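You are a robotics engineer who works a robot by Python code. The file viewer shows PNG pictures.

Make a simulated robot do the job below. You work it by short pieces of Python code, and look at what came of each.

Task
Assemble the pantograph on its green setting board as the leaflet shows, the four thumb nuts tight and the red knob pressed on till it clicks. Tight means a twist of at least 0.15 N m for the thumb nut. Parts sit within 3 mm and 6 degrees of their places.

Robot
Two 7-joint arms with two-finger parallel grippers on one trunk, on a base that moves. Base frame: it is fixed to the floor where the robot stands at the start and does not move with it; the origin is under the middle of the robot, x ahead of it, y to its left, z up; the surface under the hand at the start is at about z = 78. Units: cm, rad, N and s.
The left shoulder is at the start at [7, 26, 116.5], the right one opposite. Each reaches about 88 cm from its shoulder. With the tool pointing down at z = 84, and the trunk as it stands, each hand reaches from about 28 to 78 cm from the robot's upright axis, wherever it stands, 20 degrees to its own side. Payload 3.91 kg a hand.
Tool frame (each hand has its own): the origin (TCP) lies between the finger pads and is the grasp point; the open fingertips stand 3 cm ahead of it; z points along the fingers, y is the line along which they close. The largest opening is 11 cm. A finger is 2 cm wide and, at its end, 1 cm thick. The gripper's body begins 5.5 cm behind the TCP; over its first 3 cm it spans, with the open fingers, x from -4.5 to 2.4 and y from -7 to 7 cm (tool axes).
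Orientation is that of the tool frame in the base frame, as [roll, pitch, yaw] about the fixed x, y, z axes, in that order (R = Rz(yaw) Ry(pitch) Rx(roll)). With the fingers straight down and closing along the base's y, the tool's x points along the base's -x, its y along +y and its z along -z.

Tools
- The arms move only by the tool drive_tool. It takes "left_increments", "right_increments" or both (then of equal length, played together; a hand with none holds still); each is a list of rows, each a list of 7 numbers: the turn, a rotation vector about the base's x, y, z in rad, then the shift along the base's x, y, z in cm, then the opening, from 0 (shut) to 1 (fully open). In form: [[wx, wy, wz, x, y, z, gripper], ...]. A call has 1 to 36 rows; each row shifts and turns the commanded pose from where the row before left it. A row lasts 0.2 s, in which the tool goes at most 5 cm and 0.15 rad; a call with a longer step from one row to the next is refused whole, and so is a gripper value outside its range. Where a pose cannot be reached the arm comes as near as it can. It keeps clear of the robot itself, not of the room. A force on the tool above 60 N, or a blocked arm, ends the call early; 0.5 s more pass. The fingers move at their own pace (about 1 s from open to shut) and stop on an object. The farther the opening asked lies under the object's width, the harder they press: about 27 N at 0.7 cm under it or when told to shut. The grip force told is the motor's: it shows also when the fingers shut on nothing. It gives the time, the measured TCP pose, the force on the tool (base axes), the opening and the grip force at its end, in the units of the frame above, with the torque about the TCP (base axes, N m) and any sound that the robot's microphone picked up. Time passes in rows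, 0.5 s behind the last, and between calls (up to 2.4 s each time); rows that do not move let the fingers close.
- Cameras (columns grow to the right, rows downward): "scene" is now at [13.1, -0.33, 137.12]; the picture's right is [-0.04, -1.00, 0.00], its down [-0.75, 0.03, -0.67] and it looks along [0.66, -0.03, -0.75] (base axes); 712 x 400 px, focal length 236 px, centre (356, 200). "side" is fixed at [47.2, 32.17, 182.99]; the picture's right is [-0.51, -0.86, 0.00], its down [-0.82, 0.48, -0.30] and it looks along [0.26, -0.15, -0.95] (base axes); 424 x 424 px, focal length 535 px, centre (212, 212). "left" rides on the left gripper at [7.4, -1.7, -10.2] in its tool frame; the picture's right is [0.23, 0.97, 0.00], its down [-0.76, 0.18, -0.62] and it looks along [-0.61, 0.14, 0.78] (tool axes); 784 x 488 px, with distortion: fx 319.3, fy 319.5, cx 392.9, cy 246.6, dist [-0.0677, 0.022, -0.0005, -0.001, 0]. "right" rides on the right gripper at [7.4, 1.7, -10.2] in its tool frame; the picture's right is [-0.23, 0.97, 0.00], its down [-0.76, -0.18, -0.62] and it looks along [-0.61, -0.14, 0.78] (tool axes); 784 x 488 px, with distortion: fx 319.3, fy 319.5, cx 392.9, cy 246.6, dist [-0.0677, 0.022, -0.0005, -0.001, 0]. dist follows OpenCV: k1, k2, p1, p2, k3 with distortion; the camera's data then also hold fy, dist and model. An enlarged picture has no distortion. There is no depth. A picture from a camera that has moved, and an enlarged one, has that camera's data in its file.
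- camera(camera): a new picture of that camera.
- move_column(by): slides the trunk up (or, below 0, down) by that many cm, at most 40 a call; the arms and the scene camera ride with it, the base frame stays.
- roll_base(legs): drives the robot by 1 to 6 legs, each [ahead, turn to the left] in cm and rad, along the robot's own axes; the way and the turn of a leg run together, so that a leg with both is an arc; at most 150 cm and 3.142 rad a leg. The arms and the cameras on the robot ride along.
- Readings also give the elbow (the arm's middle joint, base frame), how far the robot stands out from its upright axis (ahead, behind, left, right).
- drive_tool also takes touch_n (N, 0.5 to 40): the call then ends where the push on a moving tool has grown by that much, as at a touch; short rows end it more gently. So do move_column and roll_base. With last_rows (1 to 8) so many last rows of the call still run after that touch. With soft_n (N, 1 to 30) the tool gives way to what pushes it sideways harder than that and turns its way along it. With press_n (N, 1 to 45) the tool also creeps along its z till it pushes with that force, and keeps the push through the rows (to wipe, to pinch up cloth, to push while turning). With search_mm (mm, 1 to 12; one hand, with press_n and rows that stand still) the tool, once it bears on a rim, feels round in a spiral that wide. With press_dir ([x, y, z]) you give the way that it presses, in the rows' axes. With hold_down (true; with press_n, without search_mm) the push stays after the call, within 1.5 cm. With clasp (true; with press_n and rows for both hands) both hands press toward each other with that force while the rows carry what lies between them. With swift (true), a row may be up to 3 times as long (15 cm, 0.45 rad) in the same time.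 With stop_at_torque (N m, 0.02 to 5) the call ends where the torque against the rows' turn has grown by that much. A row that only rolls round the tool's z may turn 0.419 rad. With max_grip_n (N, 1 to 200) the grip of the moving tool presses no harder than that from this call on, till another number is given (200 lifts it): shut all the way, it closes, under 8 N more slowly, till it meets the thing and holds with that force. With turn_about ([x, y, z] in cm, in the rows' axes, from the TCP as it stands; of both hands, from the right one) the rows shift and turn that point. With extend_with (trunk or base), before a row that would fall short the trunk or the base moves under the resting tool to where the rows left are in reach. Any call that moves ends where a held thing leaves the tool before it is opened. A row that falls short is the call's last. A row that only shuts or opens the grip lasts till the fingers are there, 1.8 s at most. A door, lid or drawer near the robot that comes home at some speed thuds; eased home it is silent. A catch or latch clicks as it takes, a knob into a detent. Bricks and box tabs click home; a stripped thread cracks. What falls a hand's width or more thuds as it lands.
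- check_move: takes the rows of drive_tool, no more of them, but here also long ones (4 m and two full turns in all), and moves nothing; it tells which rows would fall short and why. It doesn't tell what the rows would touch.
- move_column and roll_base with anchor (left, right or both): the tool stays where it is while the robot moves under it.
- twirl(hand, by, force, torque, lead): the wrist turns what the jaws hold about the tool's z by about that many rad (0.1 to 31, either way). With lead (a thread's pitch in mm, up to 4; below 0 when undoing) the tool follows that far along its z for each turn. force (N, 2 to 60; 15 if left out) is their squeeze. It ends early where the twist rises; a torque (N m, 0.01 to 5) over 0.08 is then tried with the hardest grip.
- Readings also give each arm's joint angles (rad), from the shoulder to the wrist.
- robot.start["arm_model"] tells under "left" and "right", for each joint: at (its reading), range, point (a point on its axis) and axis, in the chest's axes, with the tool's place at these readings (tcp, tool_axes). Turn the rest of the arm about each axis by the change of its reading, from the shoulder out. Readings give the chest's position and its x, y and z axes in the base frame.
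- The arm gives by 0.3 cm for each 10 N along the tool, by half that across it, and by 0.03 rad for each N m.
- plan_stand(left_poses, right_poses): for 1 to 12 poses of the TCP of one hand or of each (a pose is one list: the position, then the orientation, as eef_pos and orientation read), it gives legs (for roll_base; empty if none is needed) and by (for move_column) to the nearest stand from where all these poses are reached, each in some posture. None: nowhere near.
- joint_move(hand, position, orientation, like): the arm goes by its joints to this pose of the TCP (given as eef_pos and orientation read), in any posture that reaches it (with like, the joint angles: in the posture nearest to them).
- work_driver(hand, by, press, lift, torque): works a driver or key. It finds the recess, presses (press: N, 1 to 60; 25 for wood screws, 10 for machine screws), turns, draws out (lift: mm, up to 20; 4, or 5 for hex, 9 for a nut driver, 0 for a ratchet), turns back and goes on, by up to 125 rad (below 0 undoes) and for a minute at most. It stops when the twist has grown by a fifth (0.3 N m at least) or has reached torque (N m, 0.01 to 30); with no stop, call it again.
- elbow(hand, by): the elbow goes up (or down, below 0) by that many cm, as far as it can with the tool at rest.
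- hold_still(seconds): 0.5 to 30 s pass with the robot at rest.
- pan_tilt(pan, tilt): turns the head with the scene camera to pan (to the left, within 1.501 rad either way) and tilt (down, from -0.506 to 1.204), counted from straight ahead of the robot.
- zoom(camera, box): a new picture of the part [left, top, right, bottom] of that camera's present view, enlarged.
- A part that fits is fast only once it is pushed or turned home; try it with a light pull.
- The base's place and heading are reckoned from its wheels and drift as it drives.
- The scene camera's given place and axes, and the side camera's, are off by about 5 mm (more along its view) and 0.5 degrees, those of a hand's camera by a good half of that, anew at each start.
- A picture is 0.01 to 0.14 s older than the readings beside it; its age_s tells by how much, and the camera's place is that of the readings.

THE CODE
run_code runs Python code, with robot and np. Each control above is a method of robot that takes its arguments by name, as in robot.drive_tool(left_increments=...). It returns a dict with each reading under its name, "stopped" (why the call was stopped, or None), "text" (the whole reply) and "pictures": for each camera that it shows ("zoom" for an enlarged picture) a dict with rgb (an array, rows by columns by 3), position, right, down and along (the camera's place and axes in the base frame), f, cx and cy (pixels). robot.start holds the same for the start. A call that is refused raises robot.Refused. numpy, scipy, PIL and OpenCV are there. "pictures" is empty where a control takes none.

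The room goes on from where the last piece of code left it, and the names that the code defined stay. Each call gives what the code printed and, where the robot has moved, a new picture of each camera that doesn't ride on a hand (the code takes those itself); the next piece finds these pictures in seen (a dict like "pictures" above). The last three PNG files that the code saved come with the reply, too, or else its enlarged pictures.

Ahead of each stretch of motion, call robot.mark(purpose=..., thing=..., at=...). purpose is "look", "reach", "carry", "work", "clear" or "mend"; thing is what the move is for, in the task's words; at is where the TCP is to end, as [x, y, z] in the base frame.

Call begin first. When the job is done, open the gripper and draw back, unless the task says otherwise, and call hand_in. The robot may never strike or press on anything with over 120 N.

Request:
begin()

```text
The code runs in /workdir/runs/start0.
time_s: 0.0
left_eef_pos: [44.64, 44.89, 110.72]
left_orientation: [3.141, 0.0, -3.141]
left_contact_force: [0.3, 0.1, -0.1]
left_ft_torque: [0.01, 0.01, 0.04]
left_opening: 10.99
left_gripper_force: 0.1
left_joint angles: [-0.386, 2.407, 0.36, 1.895, -1.121, 0.654, 2.372]
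left_elbow: [20.49, 50.53, 142.19]
right_eef_pos: [51.85, -9.49, 112.95]
right_orientation: [-3.141, 0.001, 3.141]
right_contact_force: [1.1, -0.1, -0.1]
right_ft_torque: [-0.01, 0.01, -0.02]
right_opening: 11.0
right_gripper_force: 0.1
right_joint angles: [2.574, -0.016, -2.534, 1.688, -0.499, 0.902, -3.011]
right_elbow: [29.22, -23.66, 146.86]
trunk travel left (down, up): [-67.5, 26.5]
robot x, y, heading: [-0.12, 0.03, 0.003]
stands out: [56.6, 28.4, 58.8, 32.6]
chest position: [0.13, 0.07, 116.34]
chest axes: [[1.0, 0.0, -0.0002], [0.0, 1.0, -0.0002], [0.0002, 0.0002, 1.0]]
head pan, tilt: [-0.044, 0.843]
at 0 s; pictures: scene, side
```

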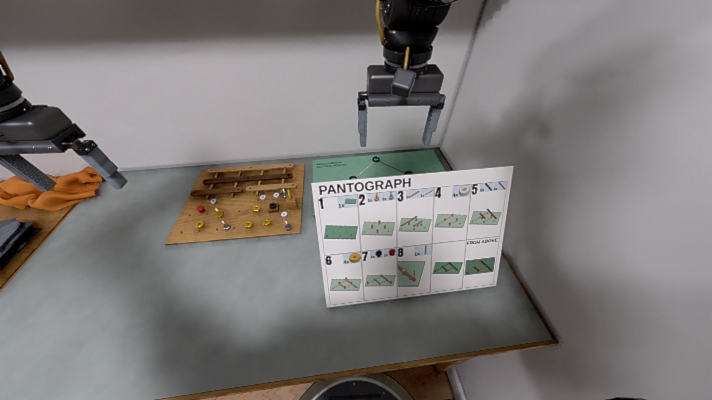

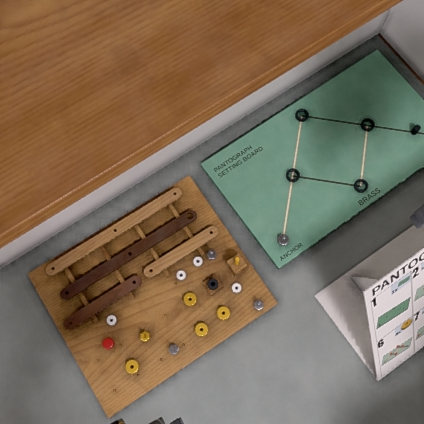

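```python
from PIL import Image
import cv2
print(robot.start.keys())
print(robot.start['arm_model'])
def save(p,name):
    Image.fromarray(p['rgb']).save(name)
r=robot.zoom(camera='scene',box=[305,160,520,312])
print(r['text']); p=r['pictures']['zoom']; print(p['rgb'].shape)
save(p,'a.png')
r=robot.zoom(camera='side',box=[20,165,290,424]); save(r['pictures']['zoom'],'b.png')
r=robot.zoom(camera='side',box=[190,40,424,280]); save(r['pictures']['zoom'],'c.png')
```

```text
dict_keys(['stopped', 'text', 'time_s', 'left_eef_pos', 'left_orientation', 'left_contact_force', 'left_ft_torque', 'left_opening', 'left_gripper_force', 'left_joint angles', 'left_elbow', 'right_eef_pos', 'right_orientation', 'right_contact_force', 'right_ft_torque', 'right_opening', 'right_gripper_force', 'right_joint angles', 'right_elbow', 'trunk travel left (down, up)', 'robot x, y, heading', 'stands out', 'chest position', 'chest axes', 'head pan, tilt', 'pictures', 'arm_model'])
{'left': {'at': [-0.38572, 2.40716, 0.35989, 1.89525, -1.11963, 0.6552, 2.3719], 'range': [[-1.15192, 2.96706], [-0.40143, 2.56563], [-2.56563, 2.56563], [0.03491, 2.51327], [-1.46608, 1.46608], [-2.00713, 2.00713], [-3.00197, 3.00197]], 'point': [[6.98, 18.76, 0.01], [6.98, 25.99, 0.01], [10.15, 33.6, 7.82], [20.51, 50.54, 25.63], [41.24, 41.55, 19.49], [44.63, 44.83, 13.35], [44.63, 44.84, 7.85]], 'axis': [[0.0, -1.0, -0.0002], [0.9266, 0.0001, -0.3761], [-0.2791, -0.6701, -0.6878], [0.0903, 0.6948, -0.7135], [-0.5693, -0.5518, -0.6094], [-0.696, 0.718, 0.0001], [-0.0001, -0.0002, 1.0]], 'slides': [False, False, False, False, False, False, False], 'tcp': [44.63, 44.84, -5.65], 'tool_axes': [[-1.0, -0.0001, -0.0001], [-0.0001, 1.0, 0.0002], [0.0001, 0.0002, -1.0]]}, 'right': {'at': [2.57366, -0.01571, -2.53474, 1.68686,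 -0.49847, 0.90234, -3.00999], 'range': [[-1.15192, 2.96706], [-0.40143, 2.56563], [-2.56563, 2.56563], [0.03491, 2.51327], [-1.46608, 1.46608], [-2.00713, 2.00713], [-3.00197, 3.00197]], 'point': [[6.98, -18.8, 0.01], [6.98, -26.04, 0.0], [13.09, -25.86, 9.57], [29.46, -23.68, 30.51], [45.77, -10.32, 20.32], [51.81, -9.52, 15.52], [51.81, -9.52, 10.02]], 'axis': [[0.0, -1.0, -0.0002], [0.8431, 0.0001, -0.5378], [0.5377, 0.0156, 0.843], [-0.4877, 0.8213, 0.2959], [0.6138, 0.0816, 0.7852], [-0.1316, 0.9913, -0.0001], [0.0007, 0.0, -1.0]], 'slides': [False, False, False, False, False, False, False], 'tcp': [51.82, -9.52, -3.48], 'tool_axes': [[-1.0, -0.0003, -0.0007], [-0.0003, 1.0, 0.0], [0.0007, 0.0, -1.0]]}}
2.63 times; it has an f, cx and cy of its own
(400, 712, 3)
at 0 s; pictures: a.png, b.png, c.png
```

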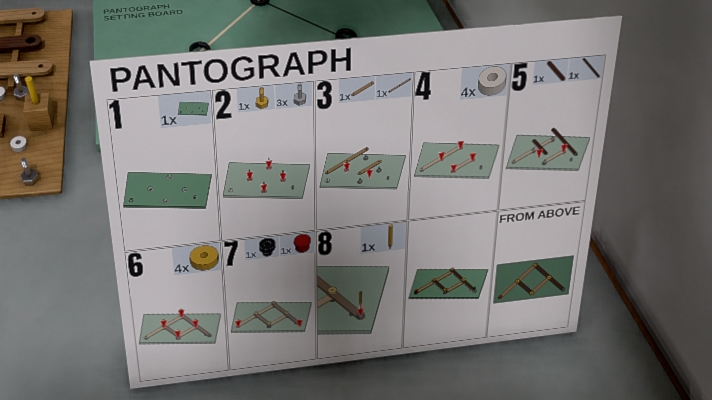

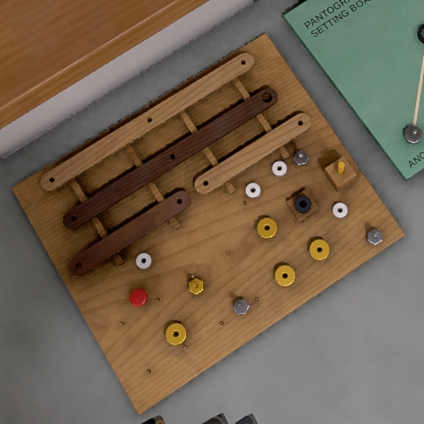

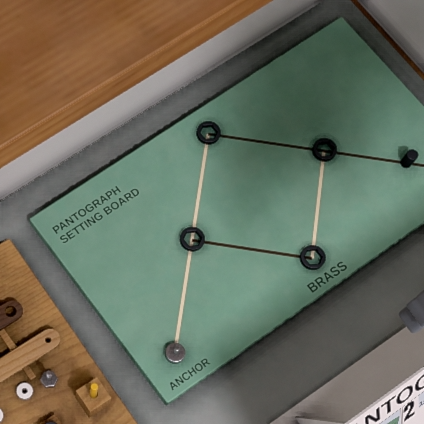

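```python
def zm(cam,box,name=None,scale=1):
    r=robot.zoom(camera=cam,box=box); p=r['pictures']['zoom']
    if name:
        im=Image.fromarray(p['rgb'])
        if scale!=1: im=im.resize((int(im.width*scale),int(im.height*scale)),Image.LANCZOS)
        im.save(name)
    return p
zm('scene',[315,182,435,250],'a.png',2)
zm('scene',[400,175,520,243],'b.png',2)
zm('scene',[320,240,440,308],'c.png',2)
```

```text
at 0 s; pictures: a.png, b.png, c.png
```

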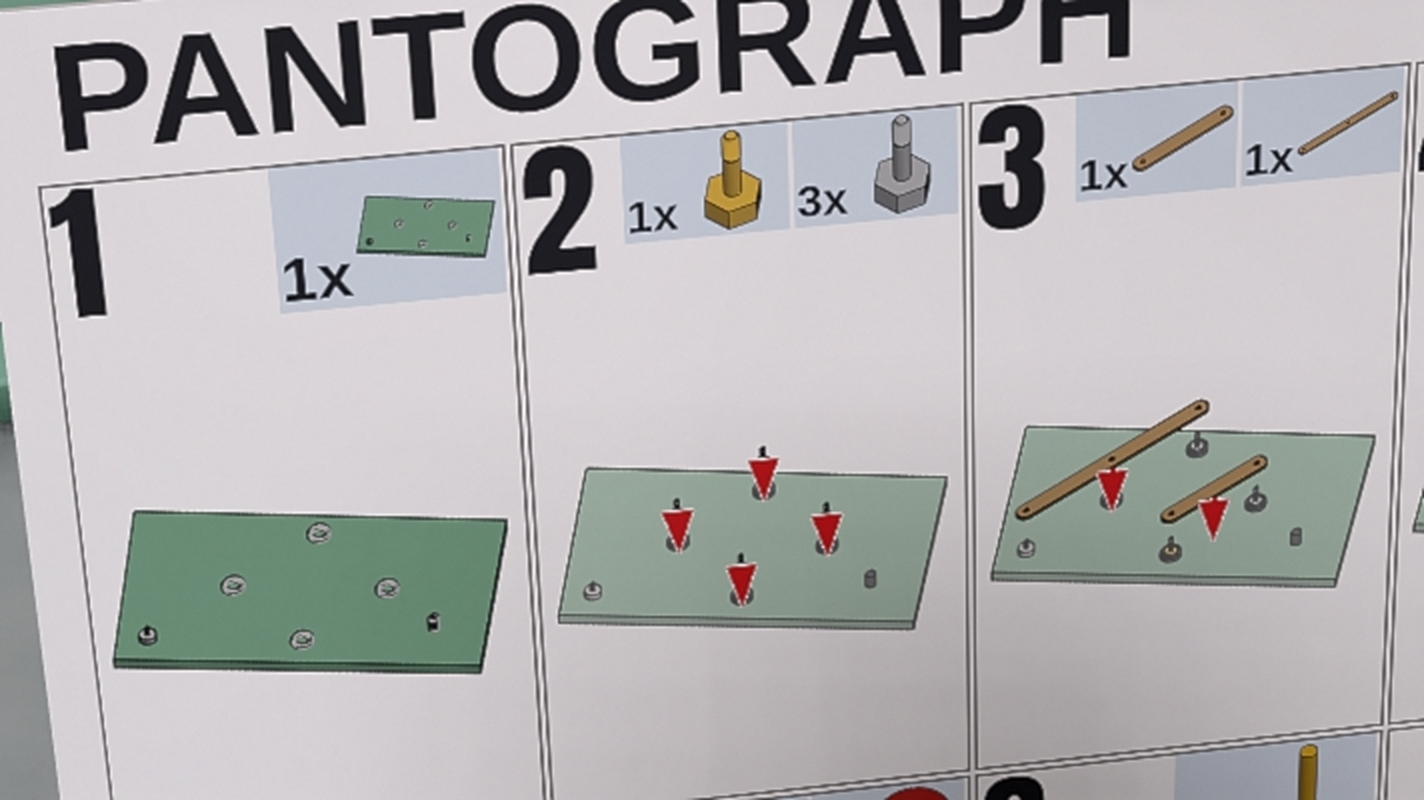

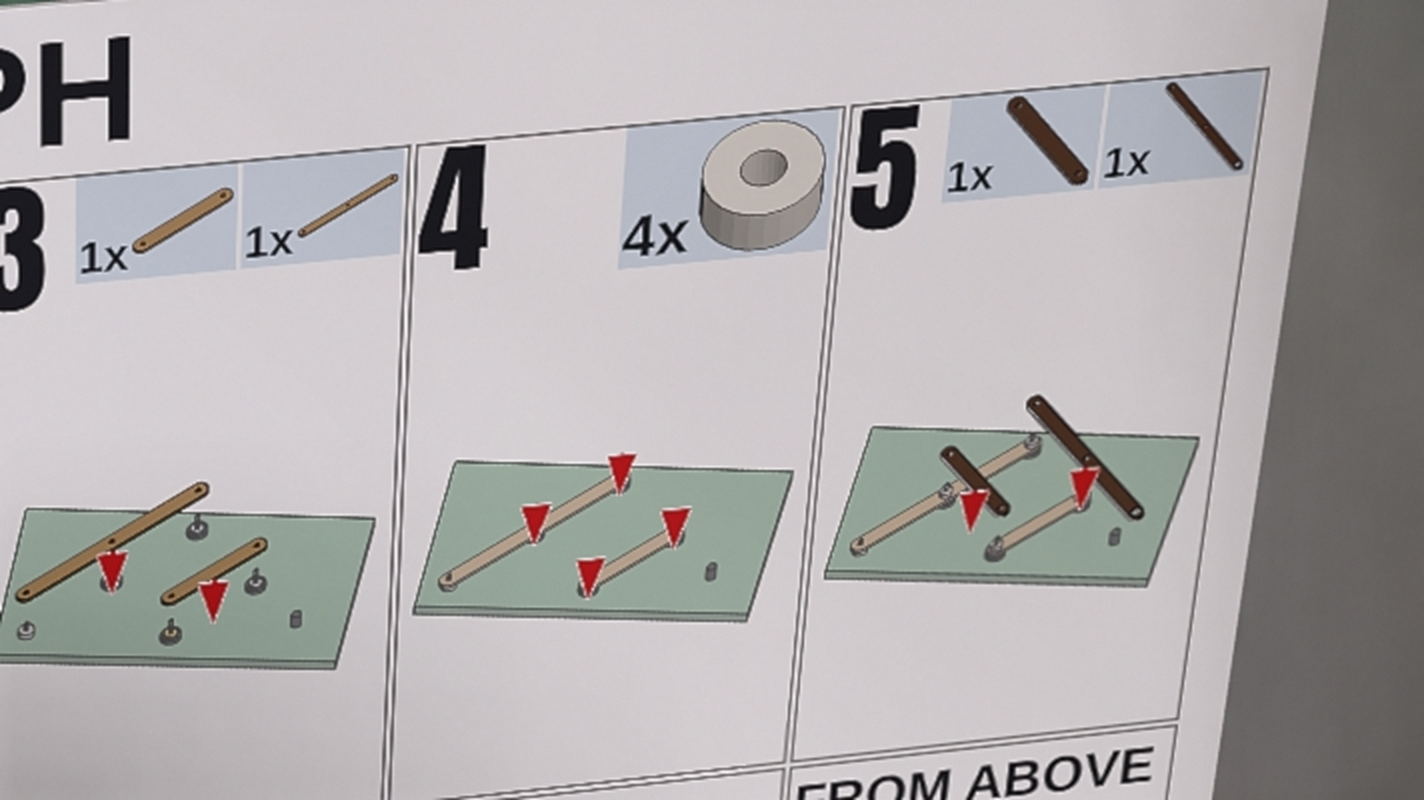

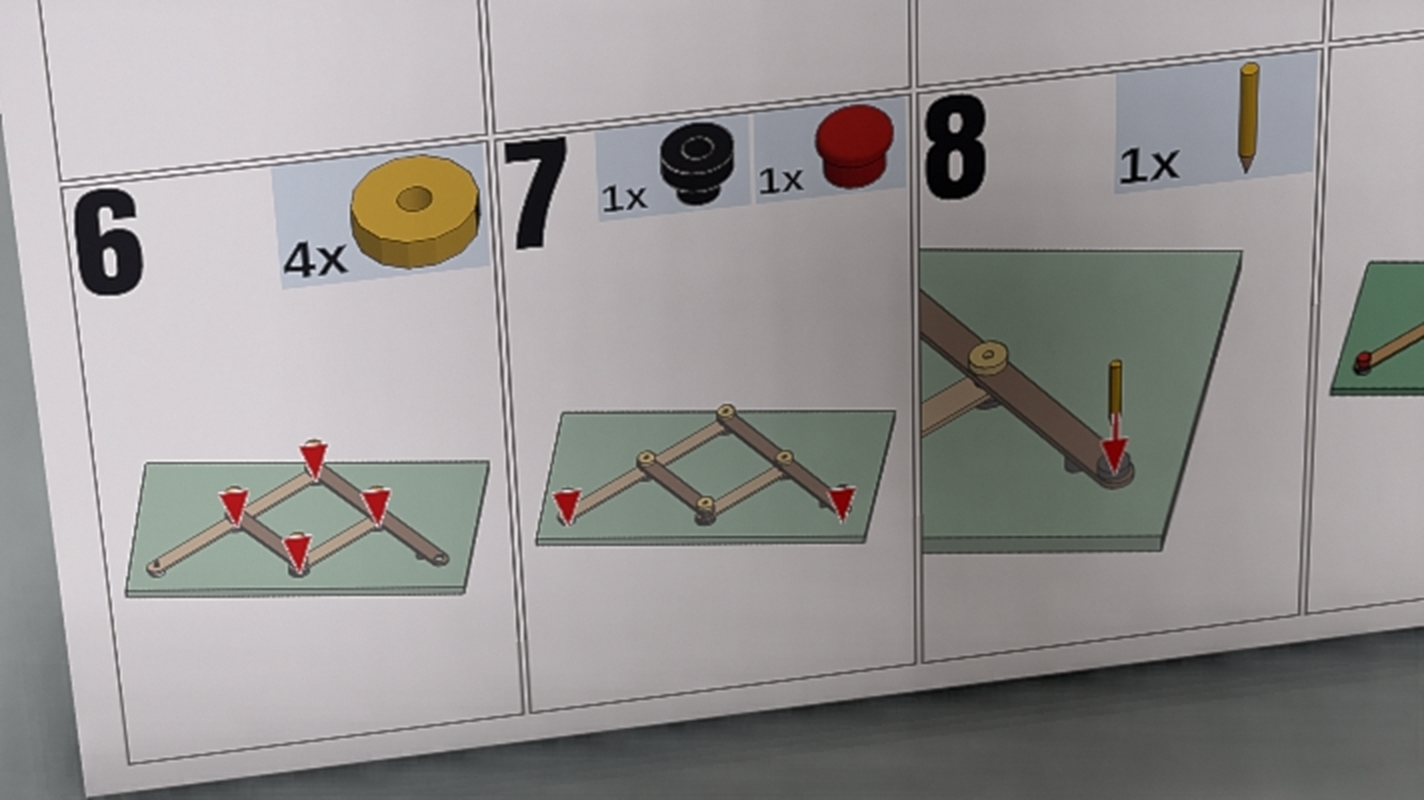

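```python
zm('scene',[400,230,520,298],'a.png',2)
r=robot.camera(camera='right'); save(r['pictures']['right'],'b.png'); print({k:v for k,v in r['pictures']['right'].items() if k!='rgb'})
r=robot.camera(camera='left'); save(r['pictures']['left'],'c.png')
for c in ['scene','side']:
    print({k:v for k,v in robot.start['pictures'][c].items() if k!='rgb'})
```

```text
{'position': array([ 44.55,  -7.66, 123.19]), 'right': array([ 2.267e-01,  9.740e-01, -3.000e-04]), 'down': array([ 0.7619, -0.1772,  0.623 ]), 'along': array([ 0.6068, -0.1414, -0.7823]), 'f': 319.3, 'cx': 392.9, 'cy': 246.6, 'fy': 319.5, 'dist': array([-0.0677,  0.022 , -0.0005, -0.001 ,  0.    ]), 'model': 'radial', 'age_s': 0.018}
{'position': array([ 13.1 ,  -0.33, 137.12]), 'right': array([-4.41e-02, -9.99e-01,  2.00e-04]), 'down': array([-0.746 ,  0.0328, -0.6651]), 'along': array([ 0.6644, -0.0294, -0.7468]), 'f': 236.2, 'cx': 356.0, 'cy': 200.0, 'age_s': 0.028}
{'position': array([ 47.2 ,  32.17, 182.99]), 'right': array([-0.5052, -0.863 ,  0.    ]), 'down': array([-0.8222,  0.4813, -0.304 ]), 'along': array([ 0.2624, -0.1536, -0.9527]), 'f': 535.2, 'cx': 212.0, 'cy': 212.0, 'age_s': 0.029}
at 0 s; pictures: a.png, b.png, c.png
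```

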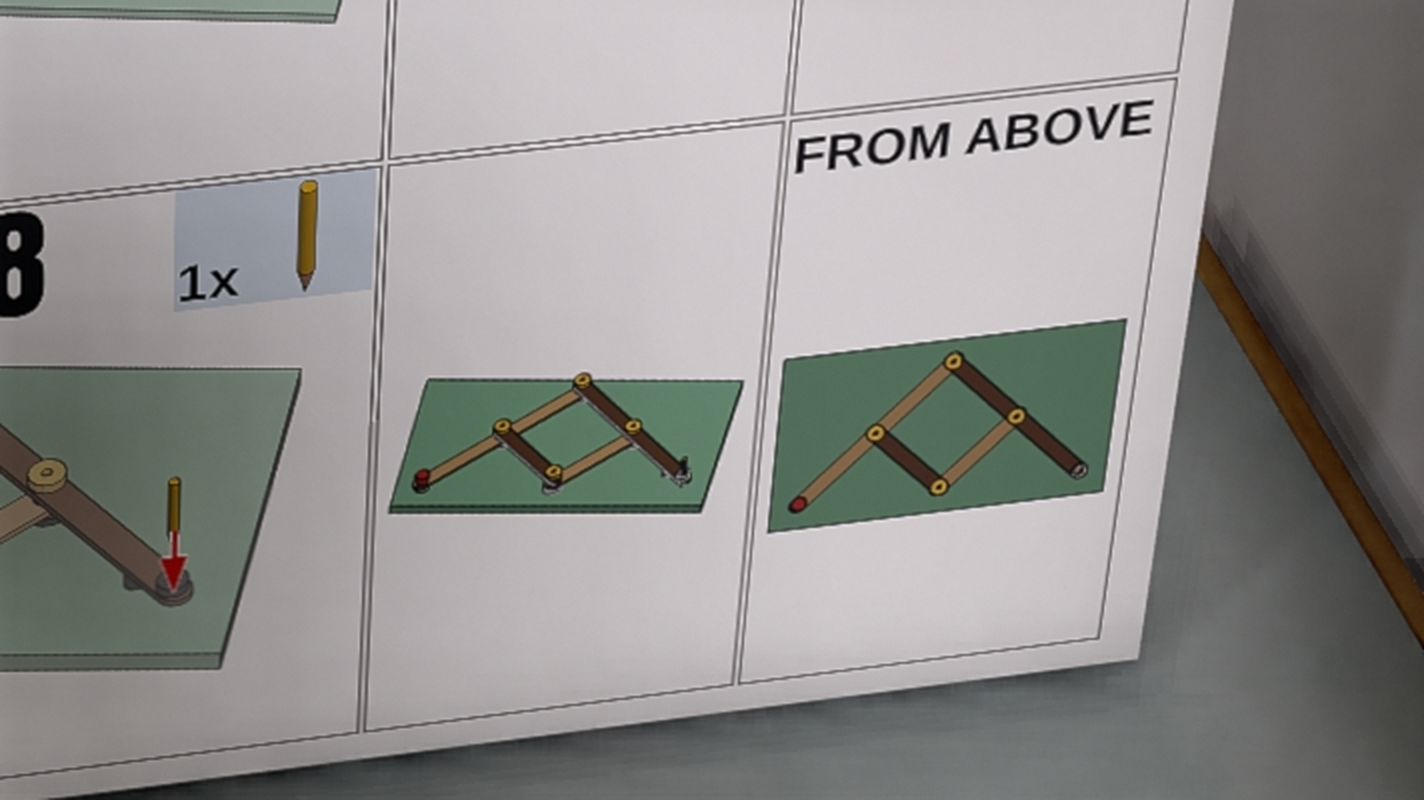

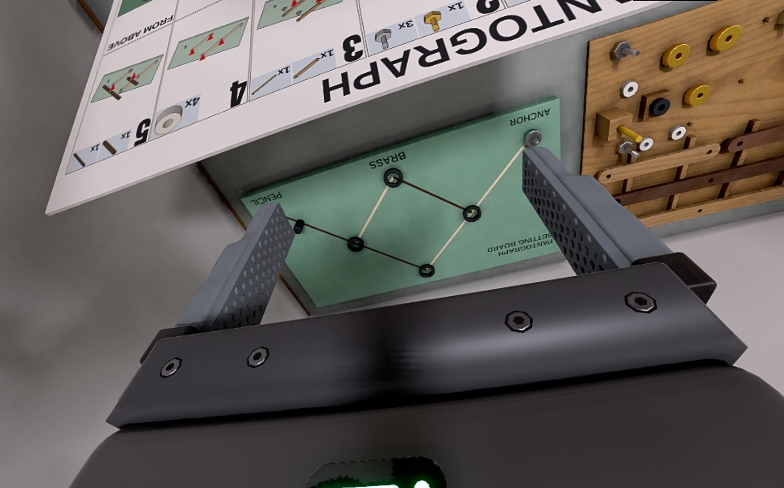

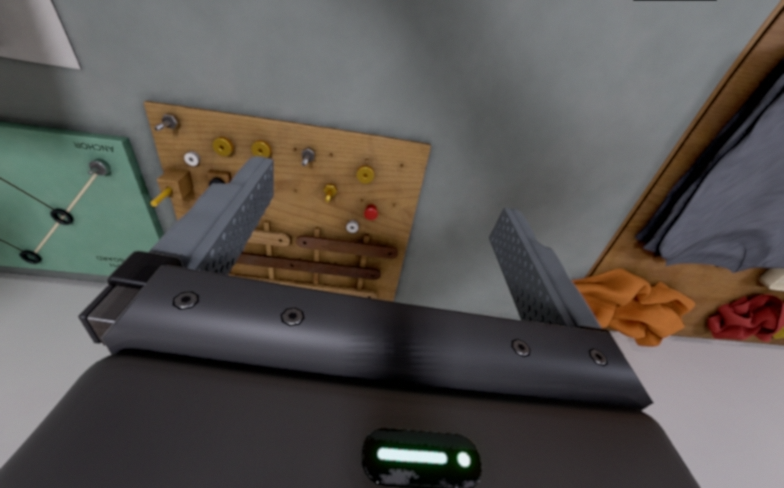

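```python
zm('side',[160,220,280,340],'a.png',2.5)
zm('side',[80,290,200,410],'b.png',2.5)
zm('scene',[160,158,310,248],'c.png',2)
```

```text
at 0 s; pictures: a.png, b.png, c.png
```

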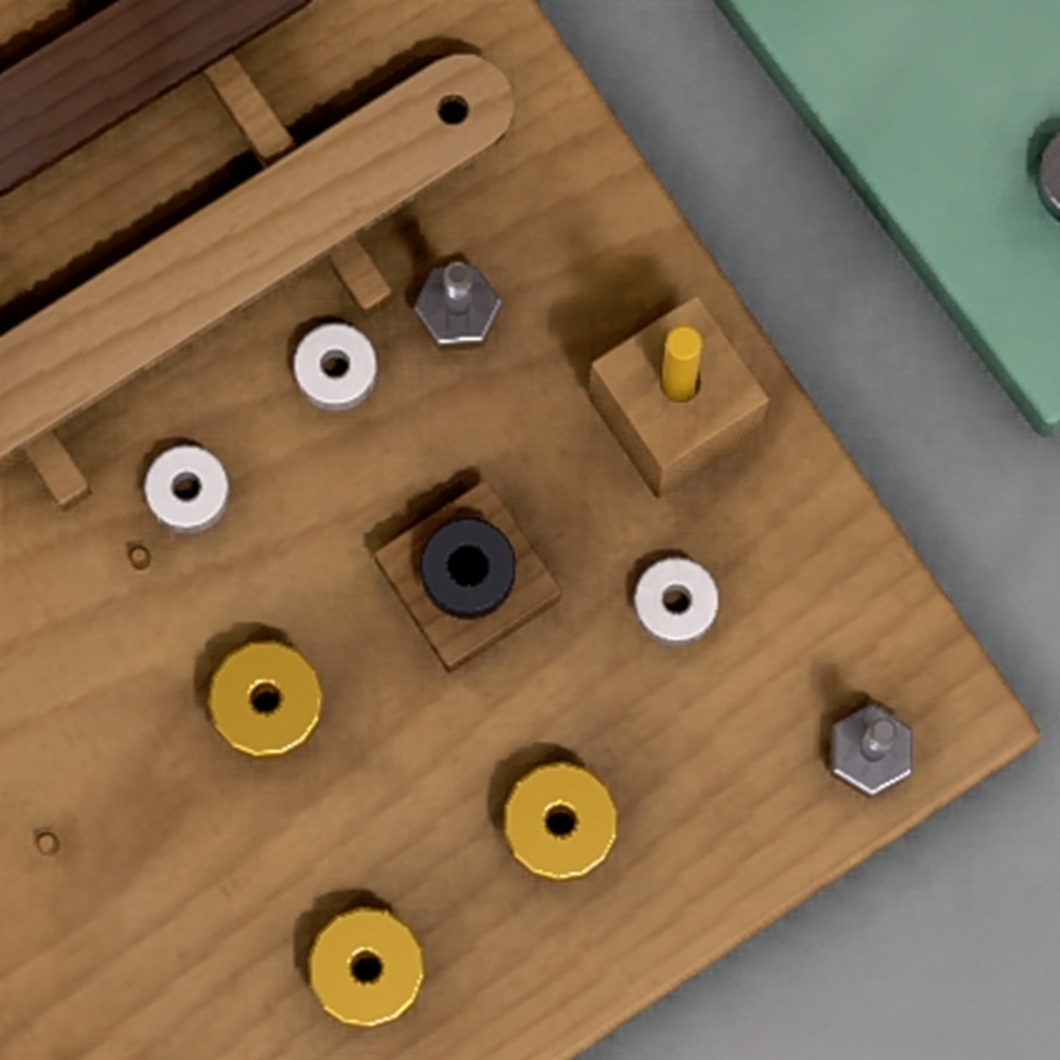

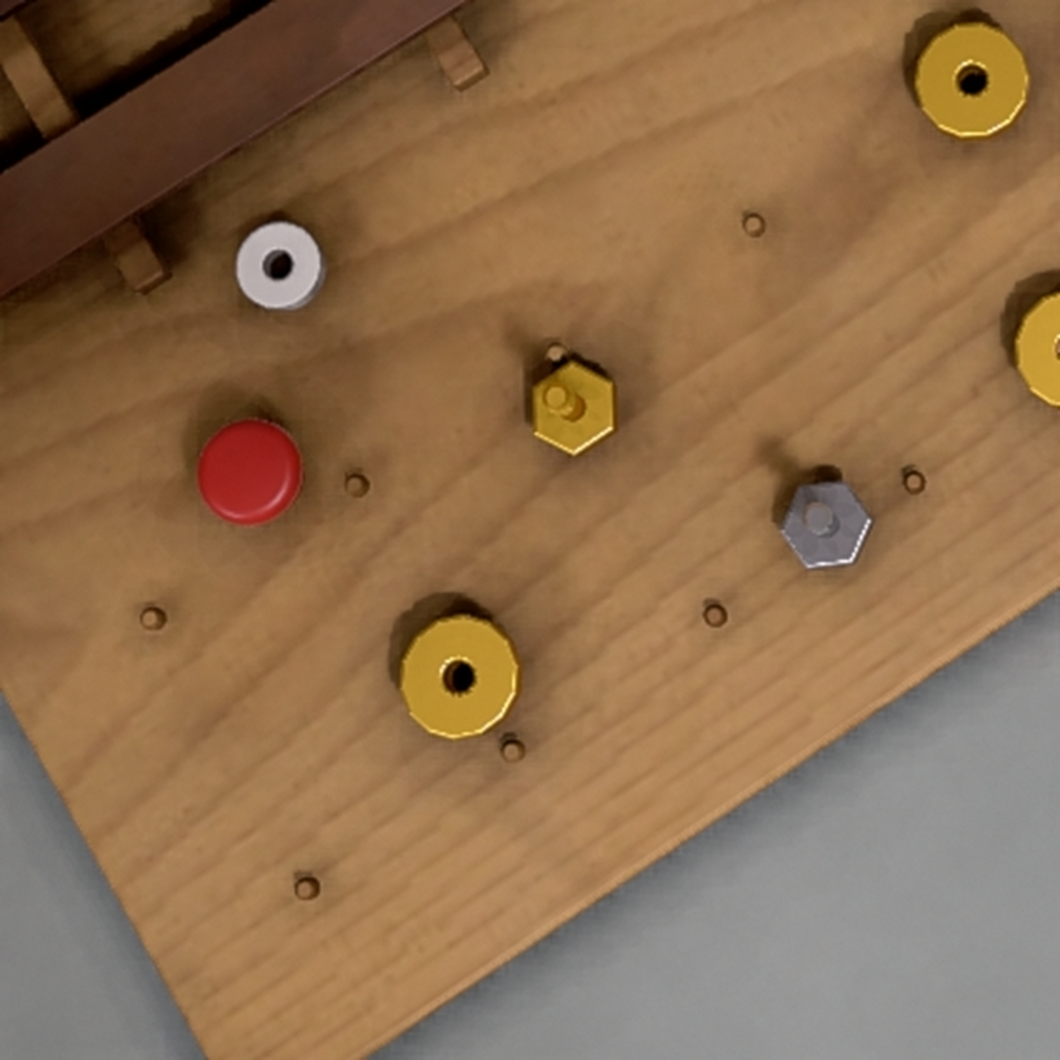

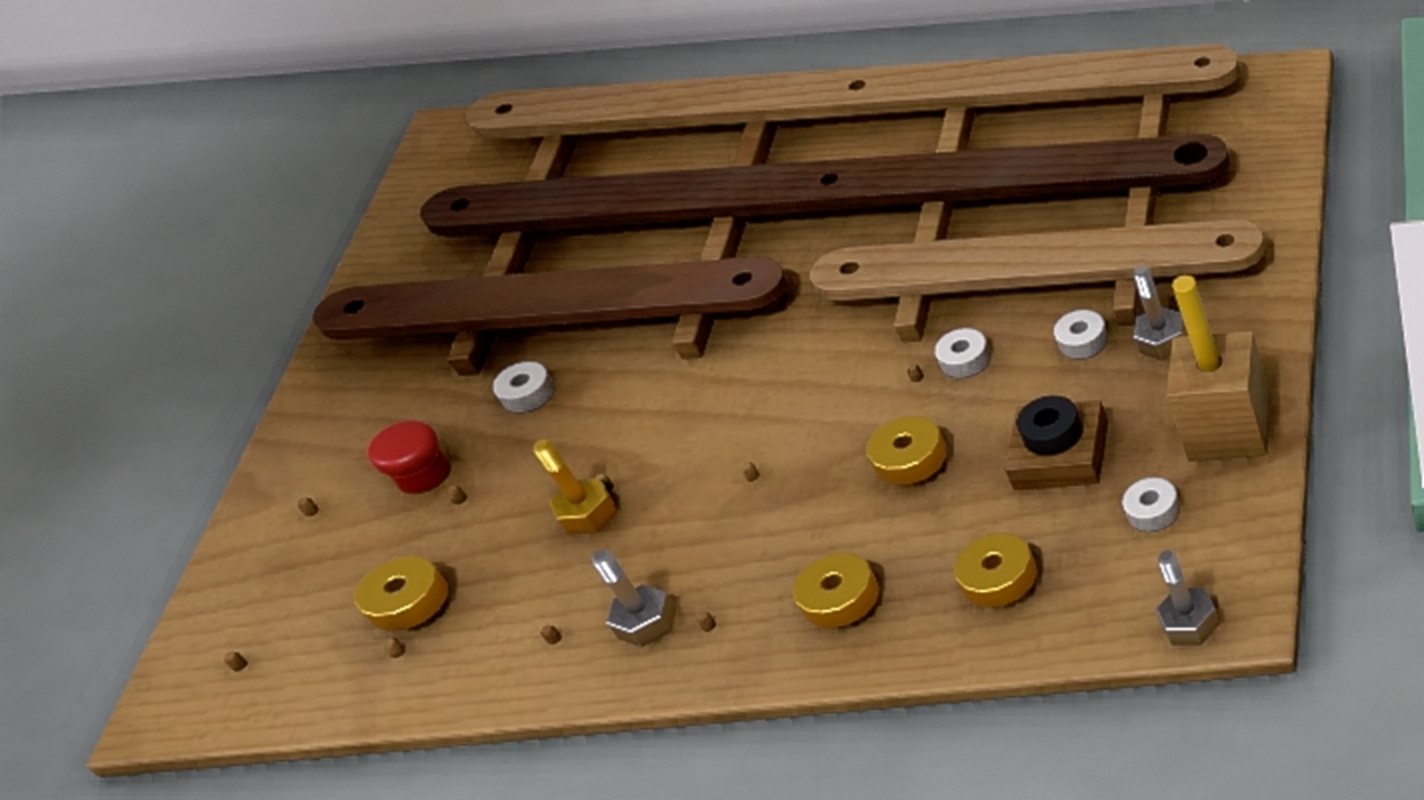

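```python
zm('right',[570,10,770,200],'a.png',2)
zm('right',[270,120,560,300],'b.png',2)
zm('side',[270,95,390,215],'c.png',2.5)
```

```text
at 0 s; pictures: a.png, b.png, c.png
```

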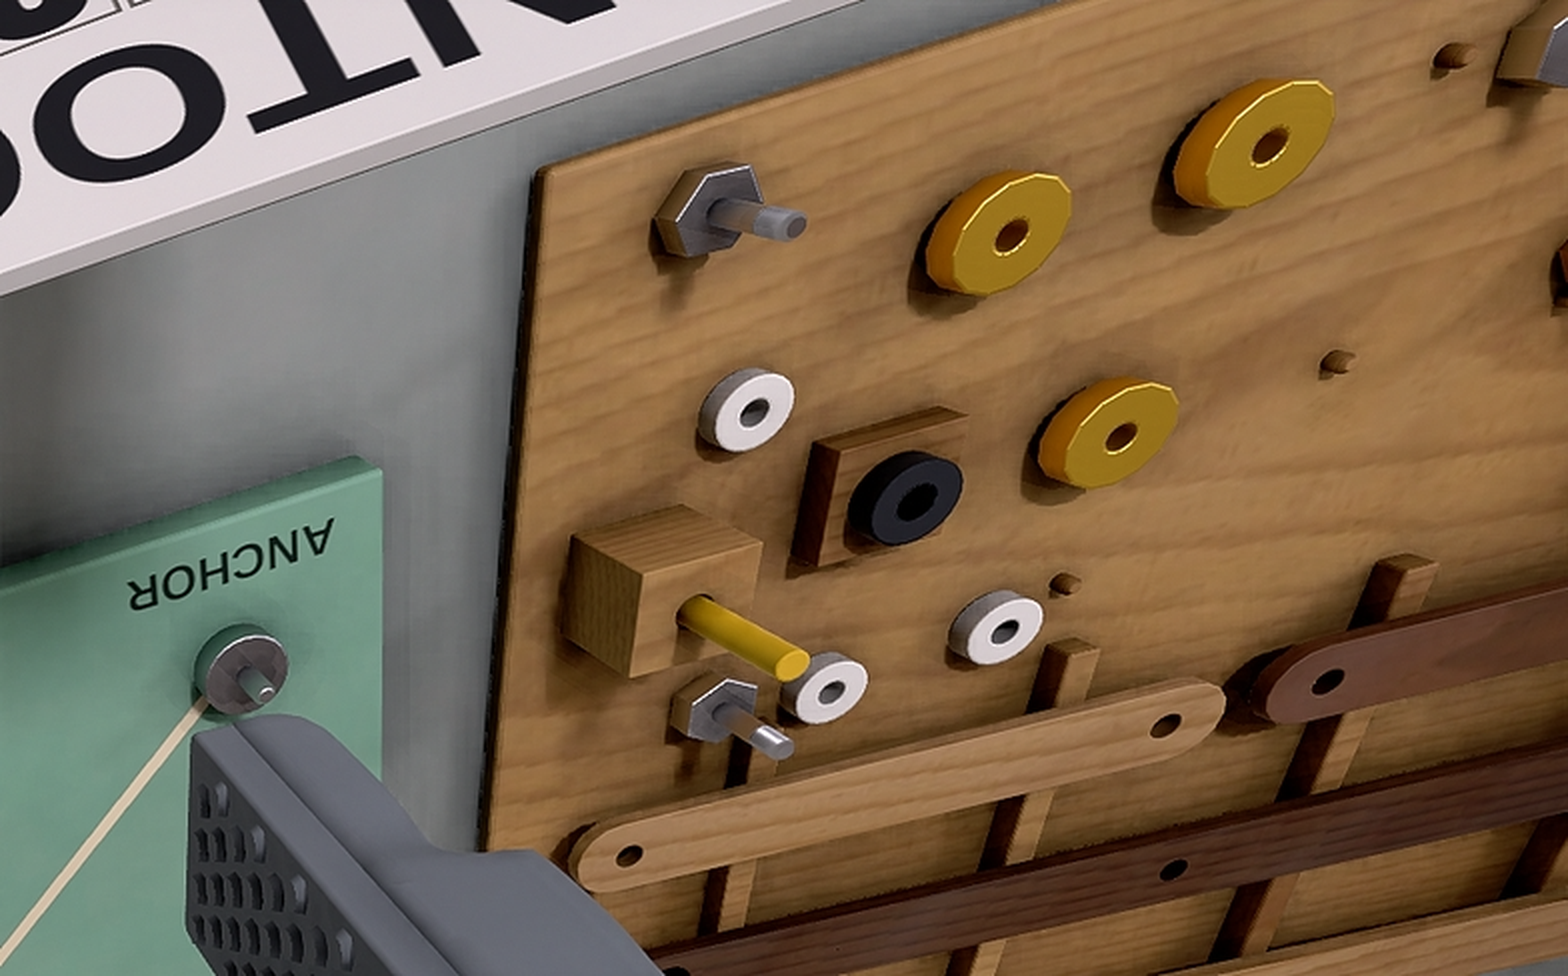

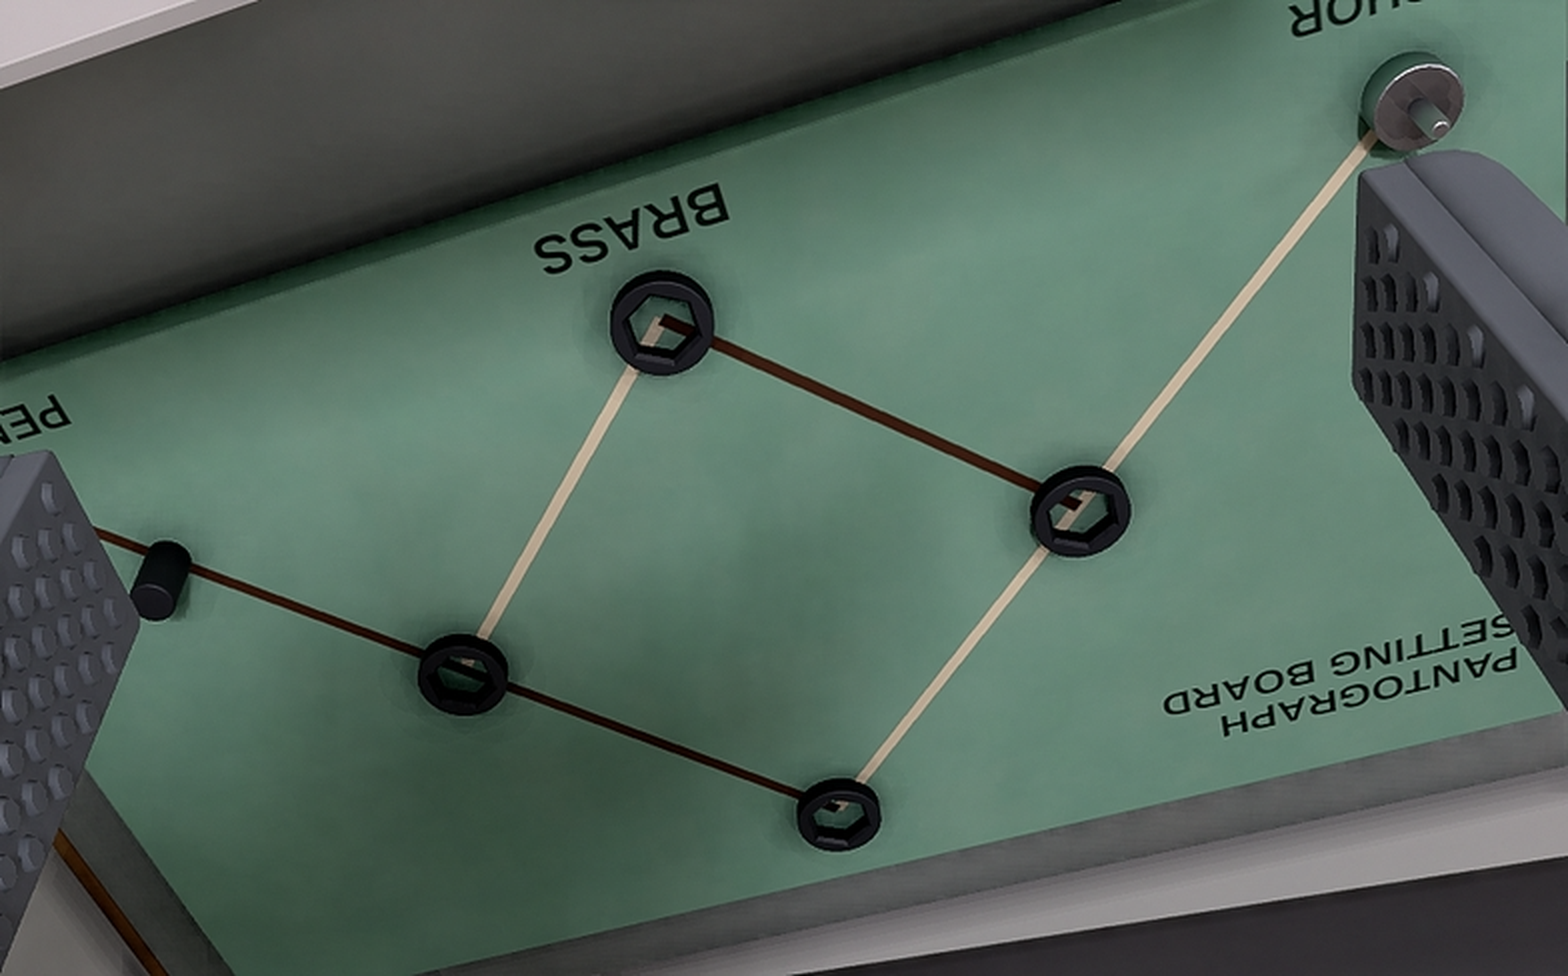

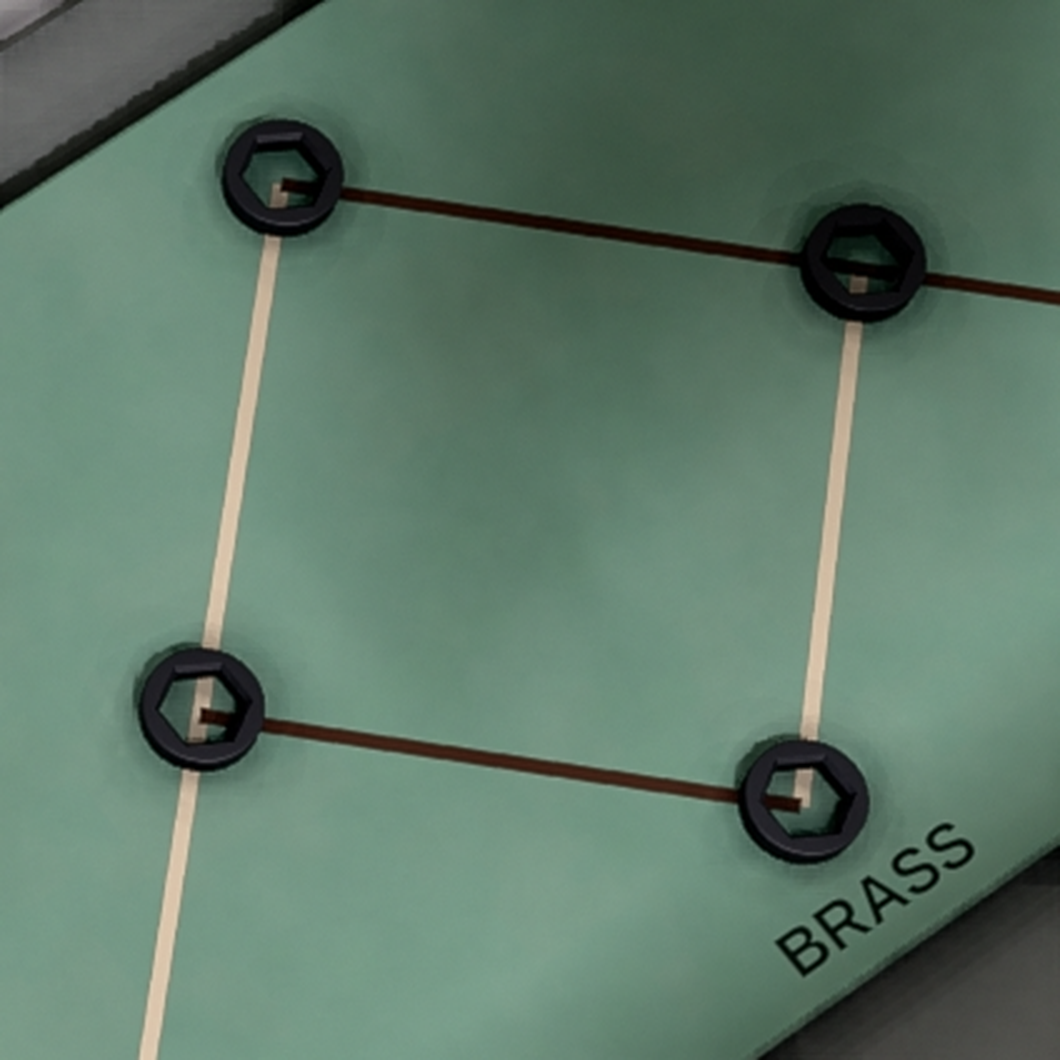

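```python
from scipy.spatial.transform import Rotation as Rot
np.set_printoptions(precision=3,suppress=True,linewidth=150)
def ray(p,u,v):
    if 'dist' in p and p.get('dist') is not None and np.any(p['dist']):
        K=np.array([[p['f'],0,p['cx']],[0,p.get('fy',p['f']),p['cy']],[0,0,1]])
        xy=cv2.undistortPoints(np.array([[[u,v]]],float),K,np.array(p['dist']))[0,0]
    else: xy=[(u-p['cx'])/p['f'],(v-p['cy'])/p.get('fy',p['f'])]
    d=np.array(p['along'])+xy[0]*np.array(p['right'])+xy[1]*np.array(p['down'])
    return np.array(p['position'],float),d/np.linalg.norm(d)
def onz(p,u,v,z):
    o,d=ray(p,u,v); return o+d*(z-o[2])/d[2]
def proj(p,X):
    X=np.atleast_2d(X)-np.array(p['position'])
    M=np.array([p['right'],p['down'],p['along']]); c=X@np.linalg.inv(M)
    x=c[:,0]/c[:,2]; y=c[:,1]/c[:,2]
    if 'dist' in p and p.get('dist') is not None and np.any(p['dist']):
        k1,k2,p1,p2,k3=p['dist']; r2=x*x+y*y; g=1+k1*r2+k2*r2*r2+k3*r2**3
        x,y=x*g+2*p1*x*y+p2*(r2+2*x*x), y*g+p1*(r2+2*y*y)+2*p2*x*y
    return np.stack([p['cx']+p['f']*x,p['cy']+p.get('fy',p['f'])*y],1).squeeze()
def tri(rays):
    A=np.zeros((3,3));b=np.zeros(3)
    for o,d in rays:
        M=np.eye(3)-np.outer(d,d);A+=M;b+=M@o
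    X=np.linalg.solve(A,b)
    return X,[round(float(np.linalg.norm(np.cross(X-o,d))),3) for o,d in rays]
SC=robot.start['pictures']['scene'];SD=robot.start['pictures']['side']
R0=robot.camera(camera='right')['pictures']['right'];L0=robot.camera(camera='left')['pictures']['left']
p=zm('right',[570,10,770,200]); print({k:v for k,v in p.items() if k!='rgb'})
p=zm('side',[270,95,390,215]); print({k:v for k,v in p.items() if k!='rgb'})
for n,(u,v) in dict(anchor=(283,240),n1=(293,175),n2=(302,115),n3=(368,124),brass=(361,185),post=(415,130),trayA=(277,304),trayB=(108,416),trayC=(28,273),trayD=(191,176),bA=(279,268),bB=(202,160),bC=(379,50),red=(108,343),pencil=(237,262),leafA=(315,295),wall1=(0,262),wall2=(380,34)).items():
    print(n,onz(SD,u,v,79))
print('leaf top-left',tri([ray(SC,311,183),ray(SD,349,280)]))
print('leaf top-right',tri([ray(SC,514,166),ray(R0,46,214)]))
for u,v in [(328,307),(497,287),(558,343),(150,399),(440,148),(100,172)]: print(u,v,onz(SC,u,v,78))
print('anchor',tri([ray(SD,283,240),ray(R0,533,139),ray(L0,100,168)]))
zm('scene',[200,0,712,288],'a.png',2)
zm('side',[0,0,424,424],'b.png',2)
```

```text
{'position': array([ 44.55,  -7.66, 123.19]), 'right': array([ 0.227,  0.974, -0.   ]), 'down': array([ 0.762, -0.177,  0.623]), 'along': array([ 0.607, -0.141, -0.782]), 'f': 772.4, 'cx': -224.3, 'cy': 603.4, 'age_s': 0.018}
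{'position': array([ 47.2 ,  32.17, 182.99]), 'right': array([-0.505, -0.863,  0.   ]), 'down': array([-0.822,  0.481, -0.304]), 'along': array([ 0.262, -0.154, -0.953]), 'f': 1891.0, 'cx': -204.9, 'cy': 413.4, 'age_s': 0.029}
anchor [63.558  6.091 79.   ]
n1 [74.298 -3.266 79.   ]
n2 [ 85.021 -12.544  79.   ]
n3 [ 76.038 -23.618  79.   ]
brass [ 65.309 -14.218  79.   ]
post [ 69.78  -31.487  79.   ]
trayA [53.378 13.992 79.   ]
trayB [51.791 51.395 79.   ]
trayC [83.26  53.019 79.   ]
trayD [84.85  15.202 79.   ]
bA [59.149  9.854 79.   ]
bB [86.82  11.416 79.   ]
bC [ 89.927 -36.526  79.   ]
red [63.331 45.525 79.   ]
pencil [64.37  16.383 79.   ]
leafA [51.117  6.684 79.   ]
wall1 [88.082 56.889 79.   ]
wall2 [ 93.269 -39.213  79.   ]
leaf top-left (array([ 49.319,   7.163, 102.587]), [0.437, 0.437])
leaf top-right (array([ 50.67 , -35.832, 104.006]), [0.164, 0.164])
328 307 [31.809  5.53  78.   ]
497 287 [ 34.759 -36.916  78.   ]
558 343 [ 22.104 -44.769  78.   ]
150 399 [16.462 38.991 78.   ]
440 148 [ 93.162 -38.925  78.   ]
100 172 [83.94  92.526 78.   ]
anchor (array([63.534,  7.223, 81.168]), [0.662, 0.19, 0.646])
at 0 s; pictures: a.png, b.png
```

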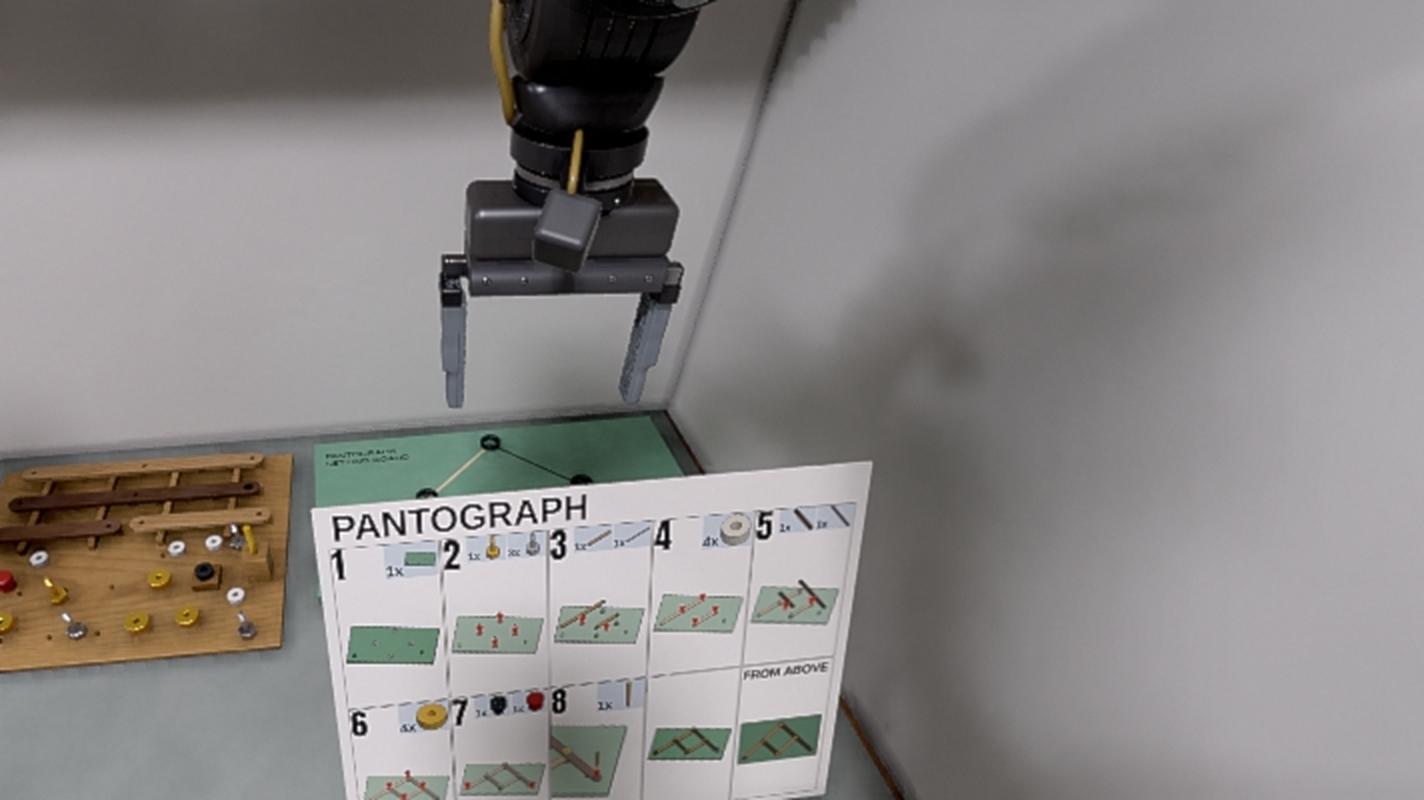

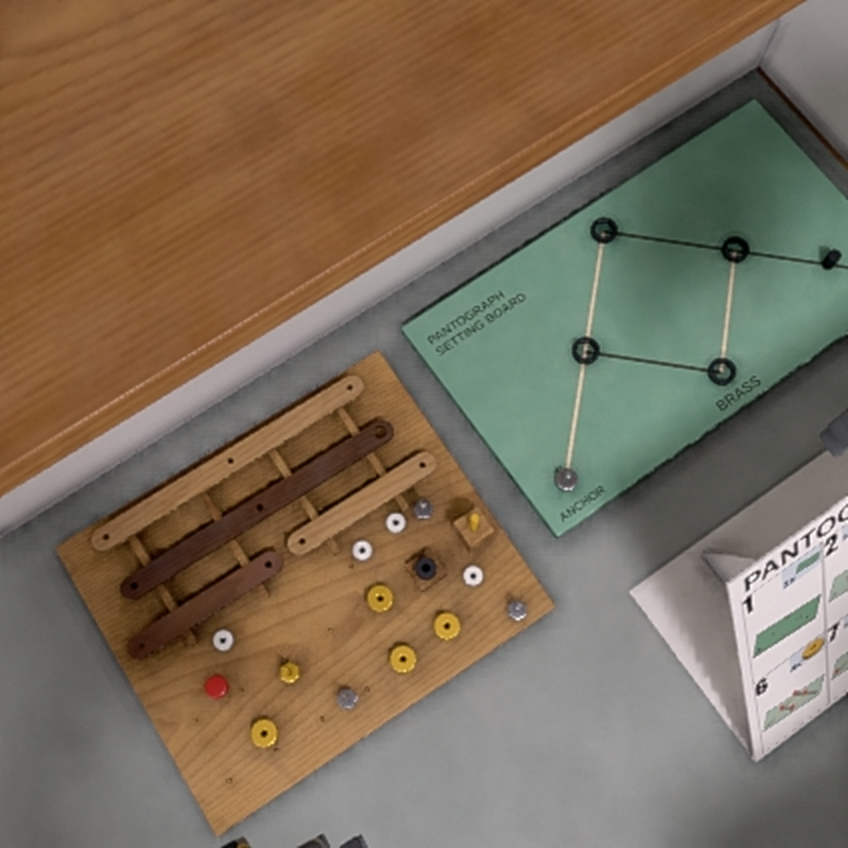

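```python
robot.mark(purpose='look',thing='shelf above the board and the table edge',at=[51.85,-9.49,112.95])
r=robot.pan_tilt(pan=-0.044,tilt=0.35); print(r['text'])
UP=robot.camera(camera='scene')['pictures']['scene']; save(UP,'a.png')
r=robot.pan_tilt(pan=-0.044,tilt=1.2)
DN=robot.camera(camera='scene')['pictures']['scene']; save(DN,'b.png')
print({k:v for k,v in UP.items() if k!='rgb'});print({k:v for k,v in DN.items() if k!='rgb'})
```

```text
time_s: 1.3
left_eef_pos: [44.65, 44.89, 110.72]
left_orientation: [3.141, 0.0, -3.141]
left_contact_force: [-0.5, -1.2, 0.6]
left_ft_torque: [-0.04, 0.01, 0.01]
left_opening: 10.99
left_gripper_force: 0.0
left_joint angles: [-0.386, 2.407, 0.36, 1.895, -1.121, 0.654, 2.372]
left_elbow: [20.49, 50.53, 142.19]
right_eef_pos: [51.85, -9.49, 112.95]
right_orientation: [-3.141, 0.001, 3.141]
right_contact_force: [0.0, 0.0, 0.6]
right_ft_torque: [-0.04, 0.0, -0.01]
right_opening: 11.0
right_gripper_force: 0.1
right_joint angles: [2.574, -0.016, -2.534, 1.688, -0.499, 0.902, -3.011]
right_elbow: [29.22, -23.66, 146.86]
trunk travel left (down, up): [-67.5, 26.5]
robot x, y, heading: [-0.12, 0.03, 0.003]
stands out: [56.6, 28.4, 58.8, 32.6]
chest position: [0.13, 0.07, 116.34]
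chest axes: [[1.0, 0.0, -0.0002], [0.0, 1.0, -0.0002], [0.0002, 0.0002, 1.0]]
head pan, tilt: [-0.044, 0.353]
{'position': array([ 14.65,  -0.4 , 141.55]), 'right': array([-0.044, -0.999,  0.   ]), 'down': array([-0.345,  0.015, -0.938]), 'along': array([ 0.938, -0.041, -0.346]), 'f': 236.2, 'cx': 356.0, 'cy': 200.0, 'age_s': 0.03}
{'position': array([ 10.74,  -0.23, 134.63]), 'right': array([-0.044, -0.999,  0.   ]), 'down': array([-0.931,  0.041, -0.363]), 'along': array([ 0.363, -0.016, -0.932]), 'f': 236.2, 'cx': 356.0, 'cy': 200.0, 'age_s': 0.039}
at 3 s; pictures: scene, side, a.png, b.png
```

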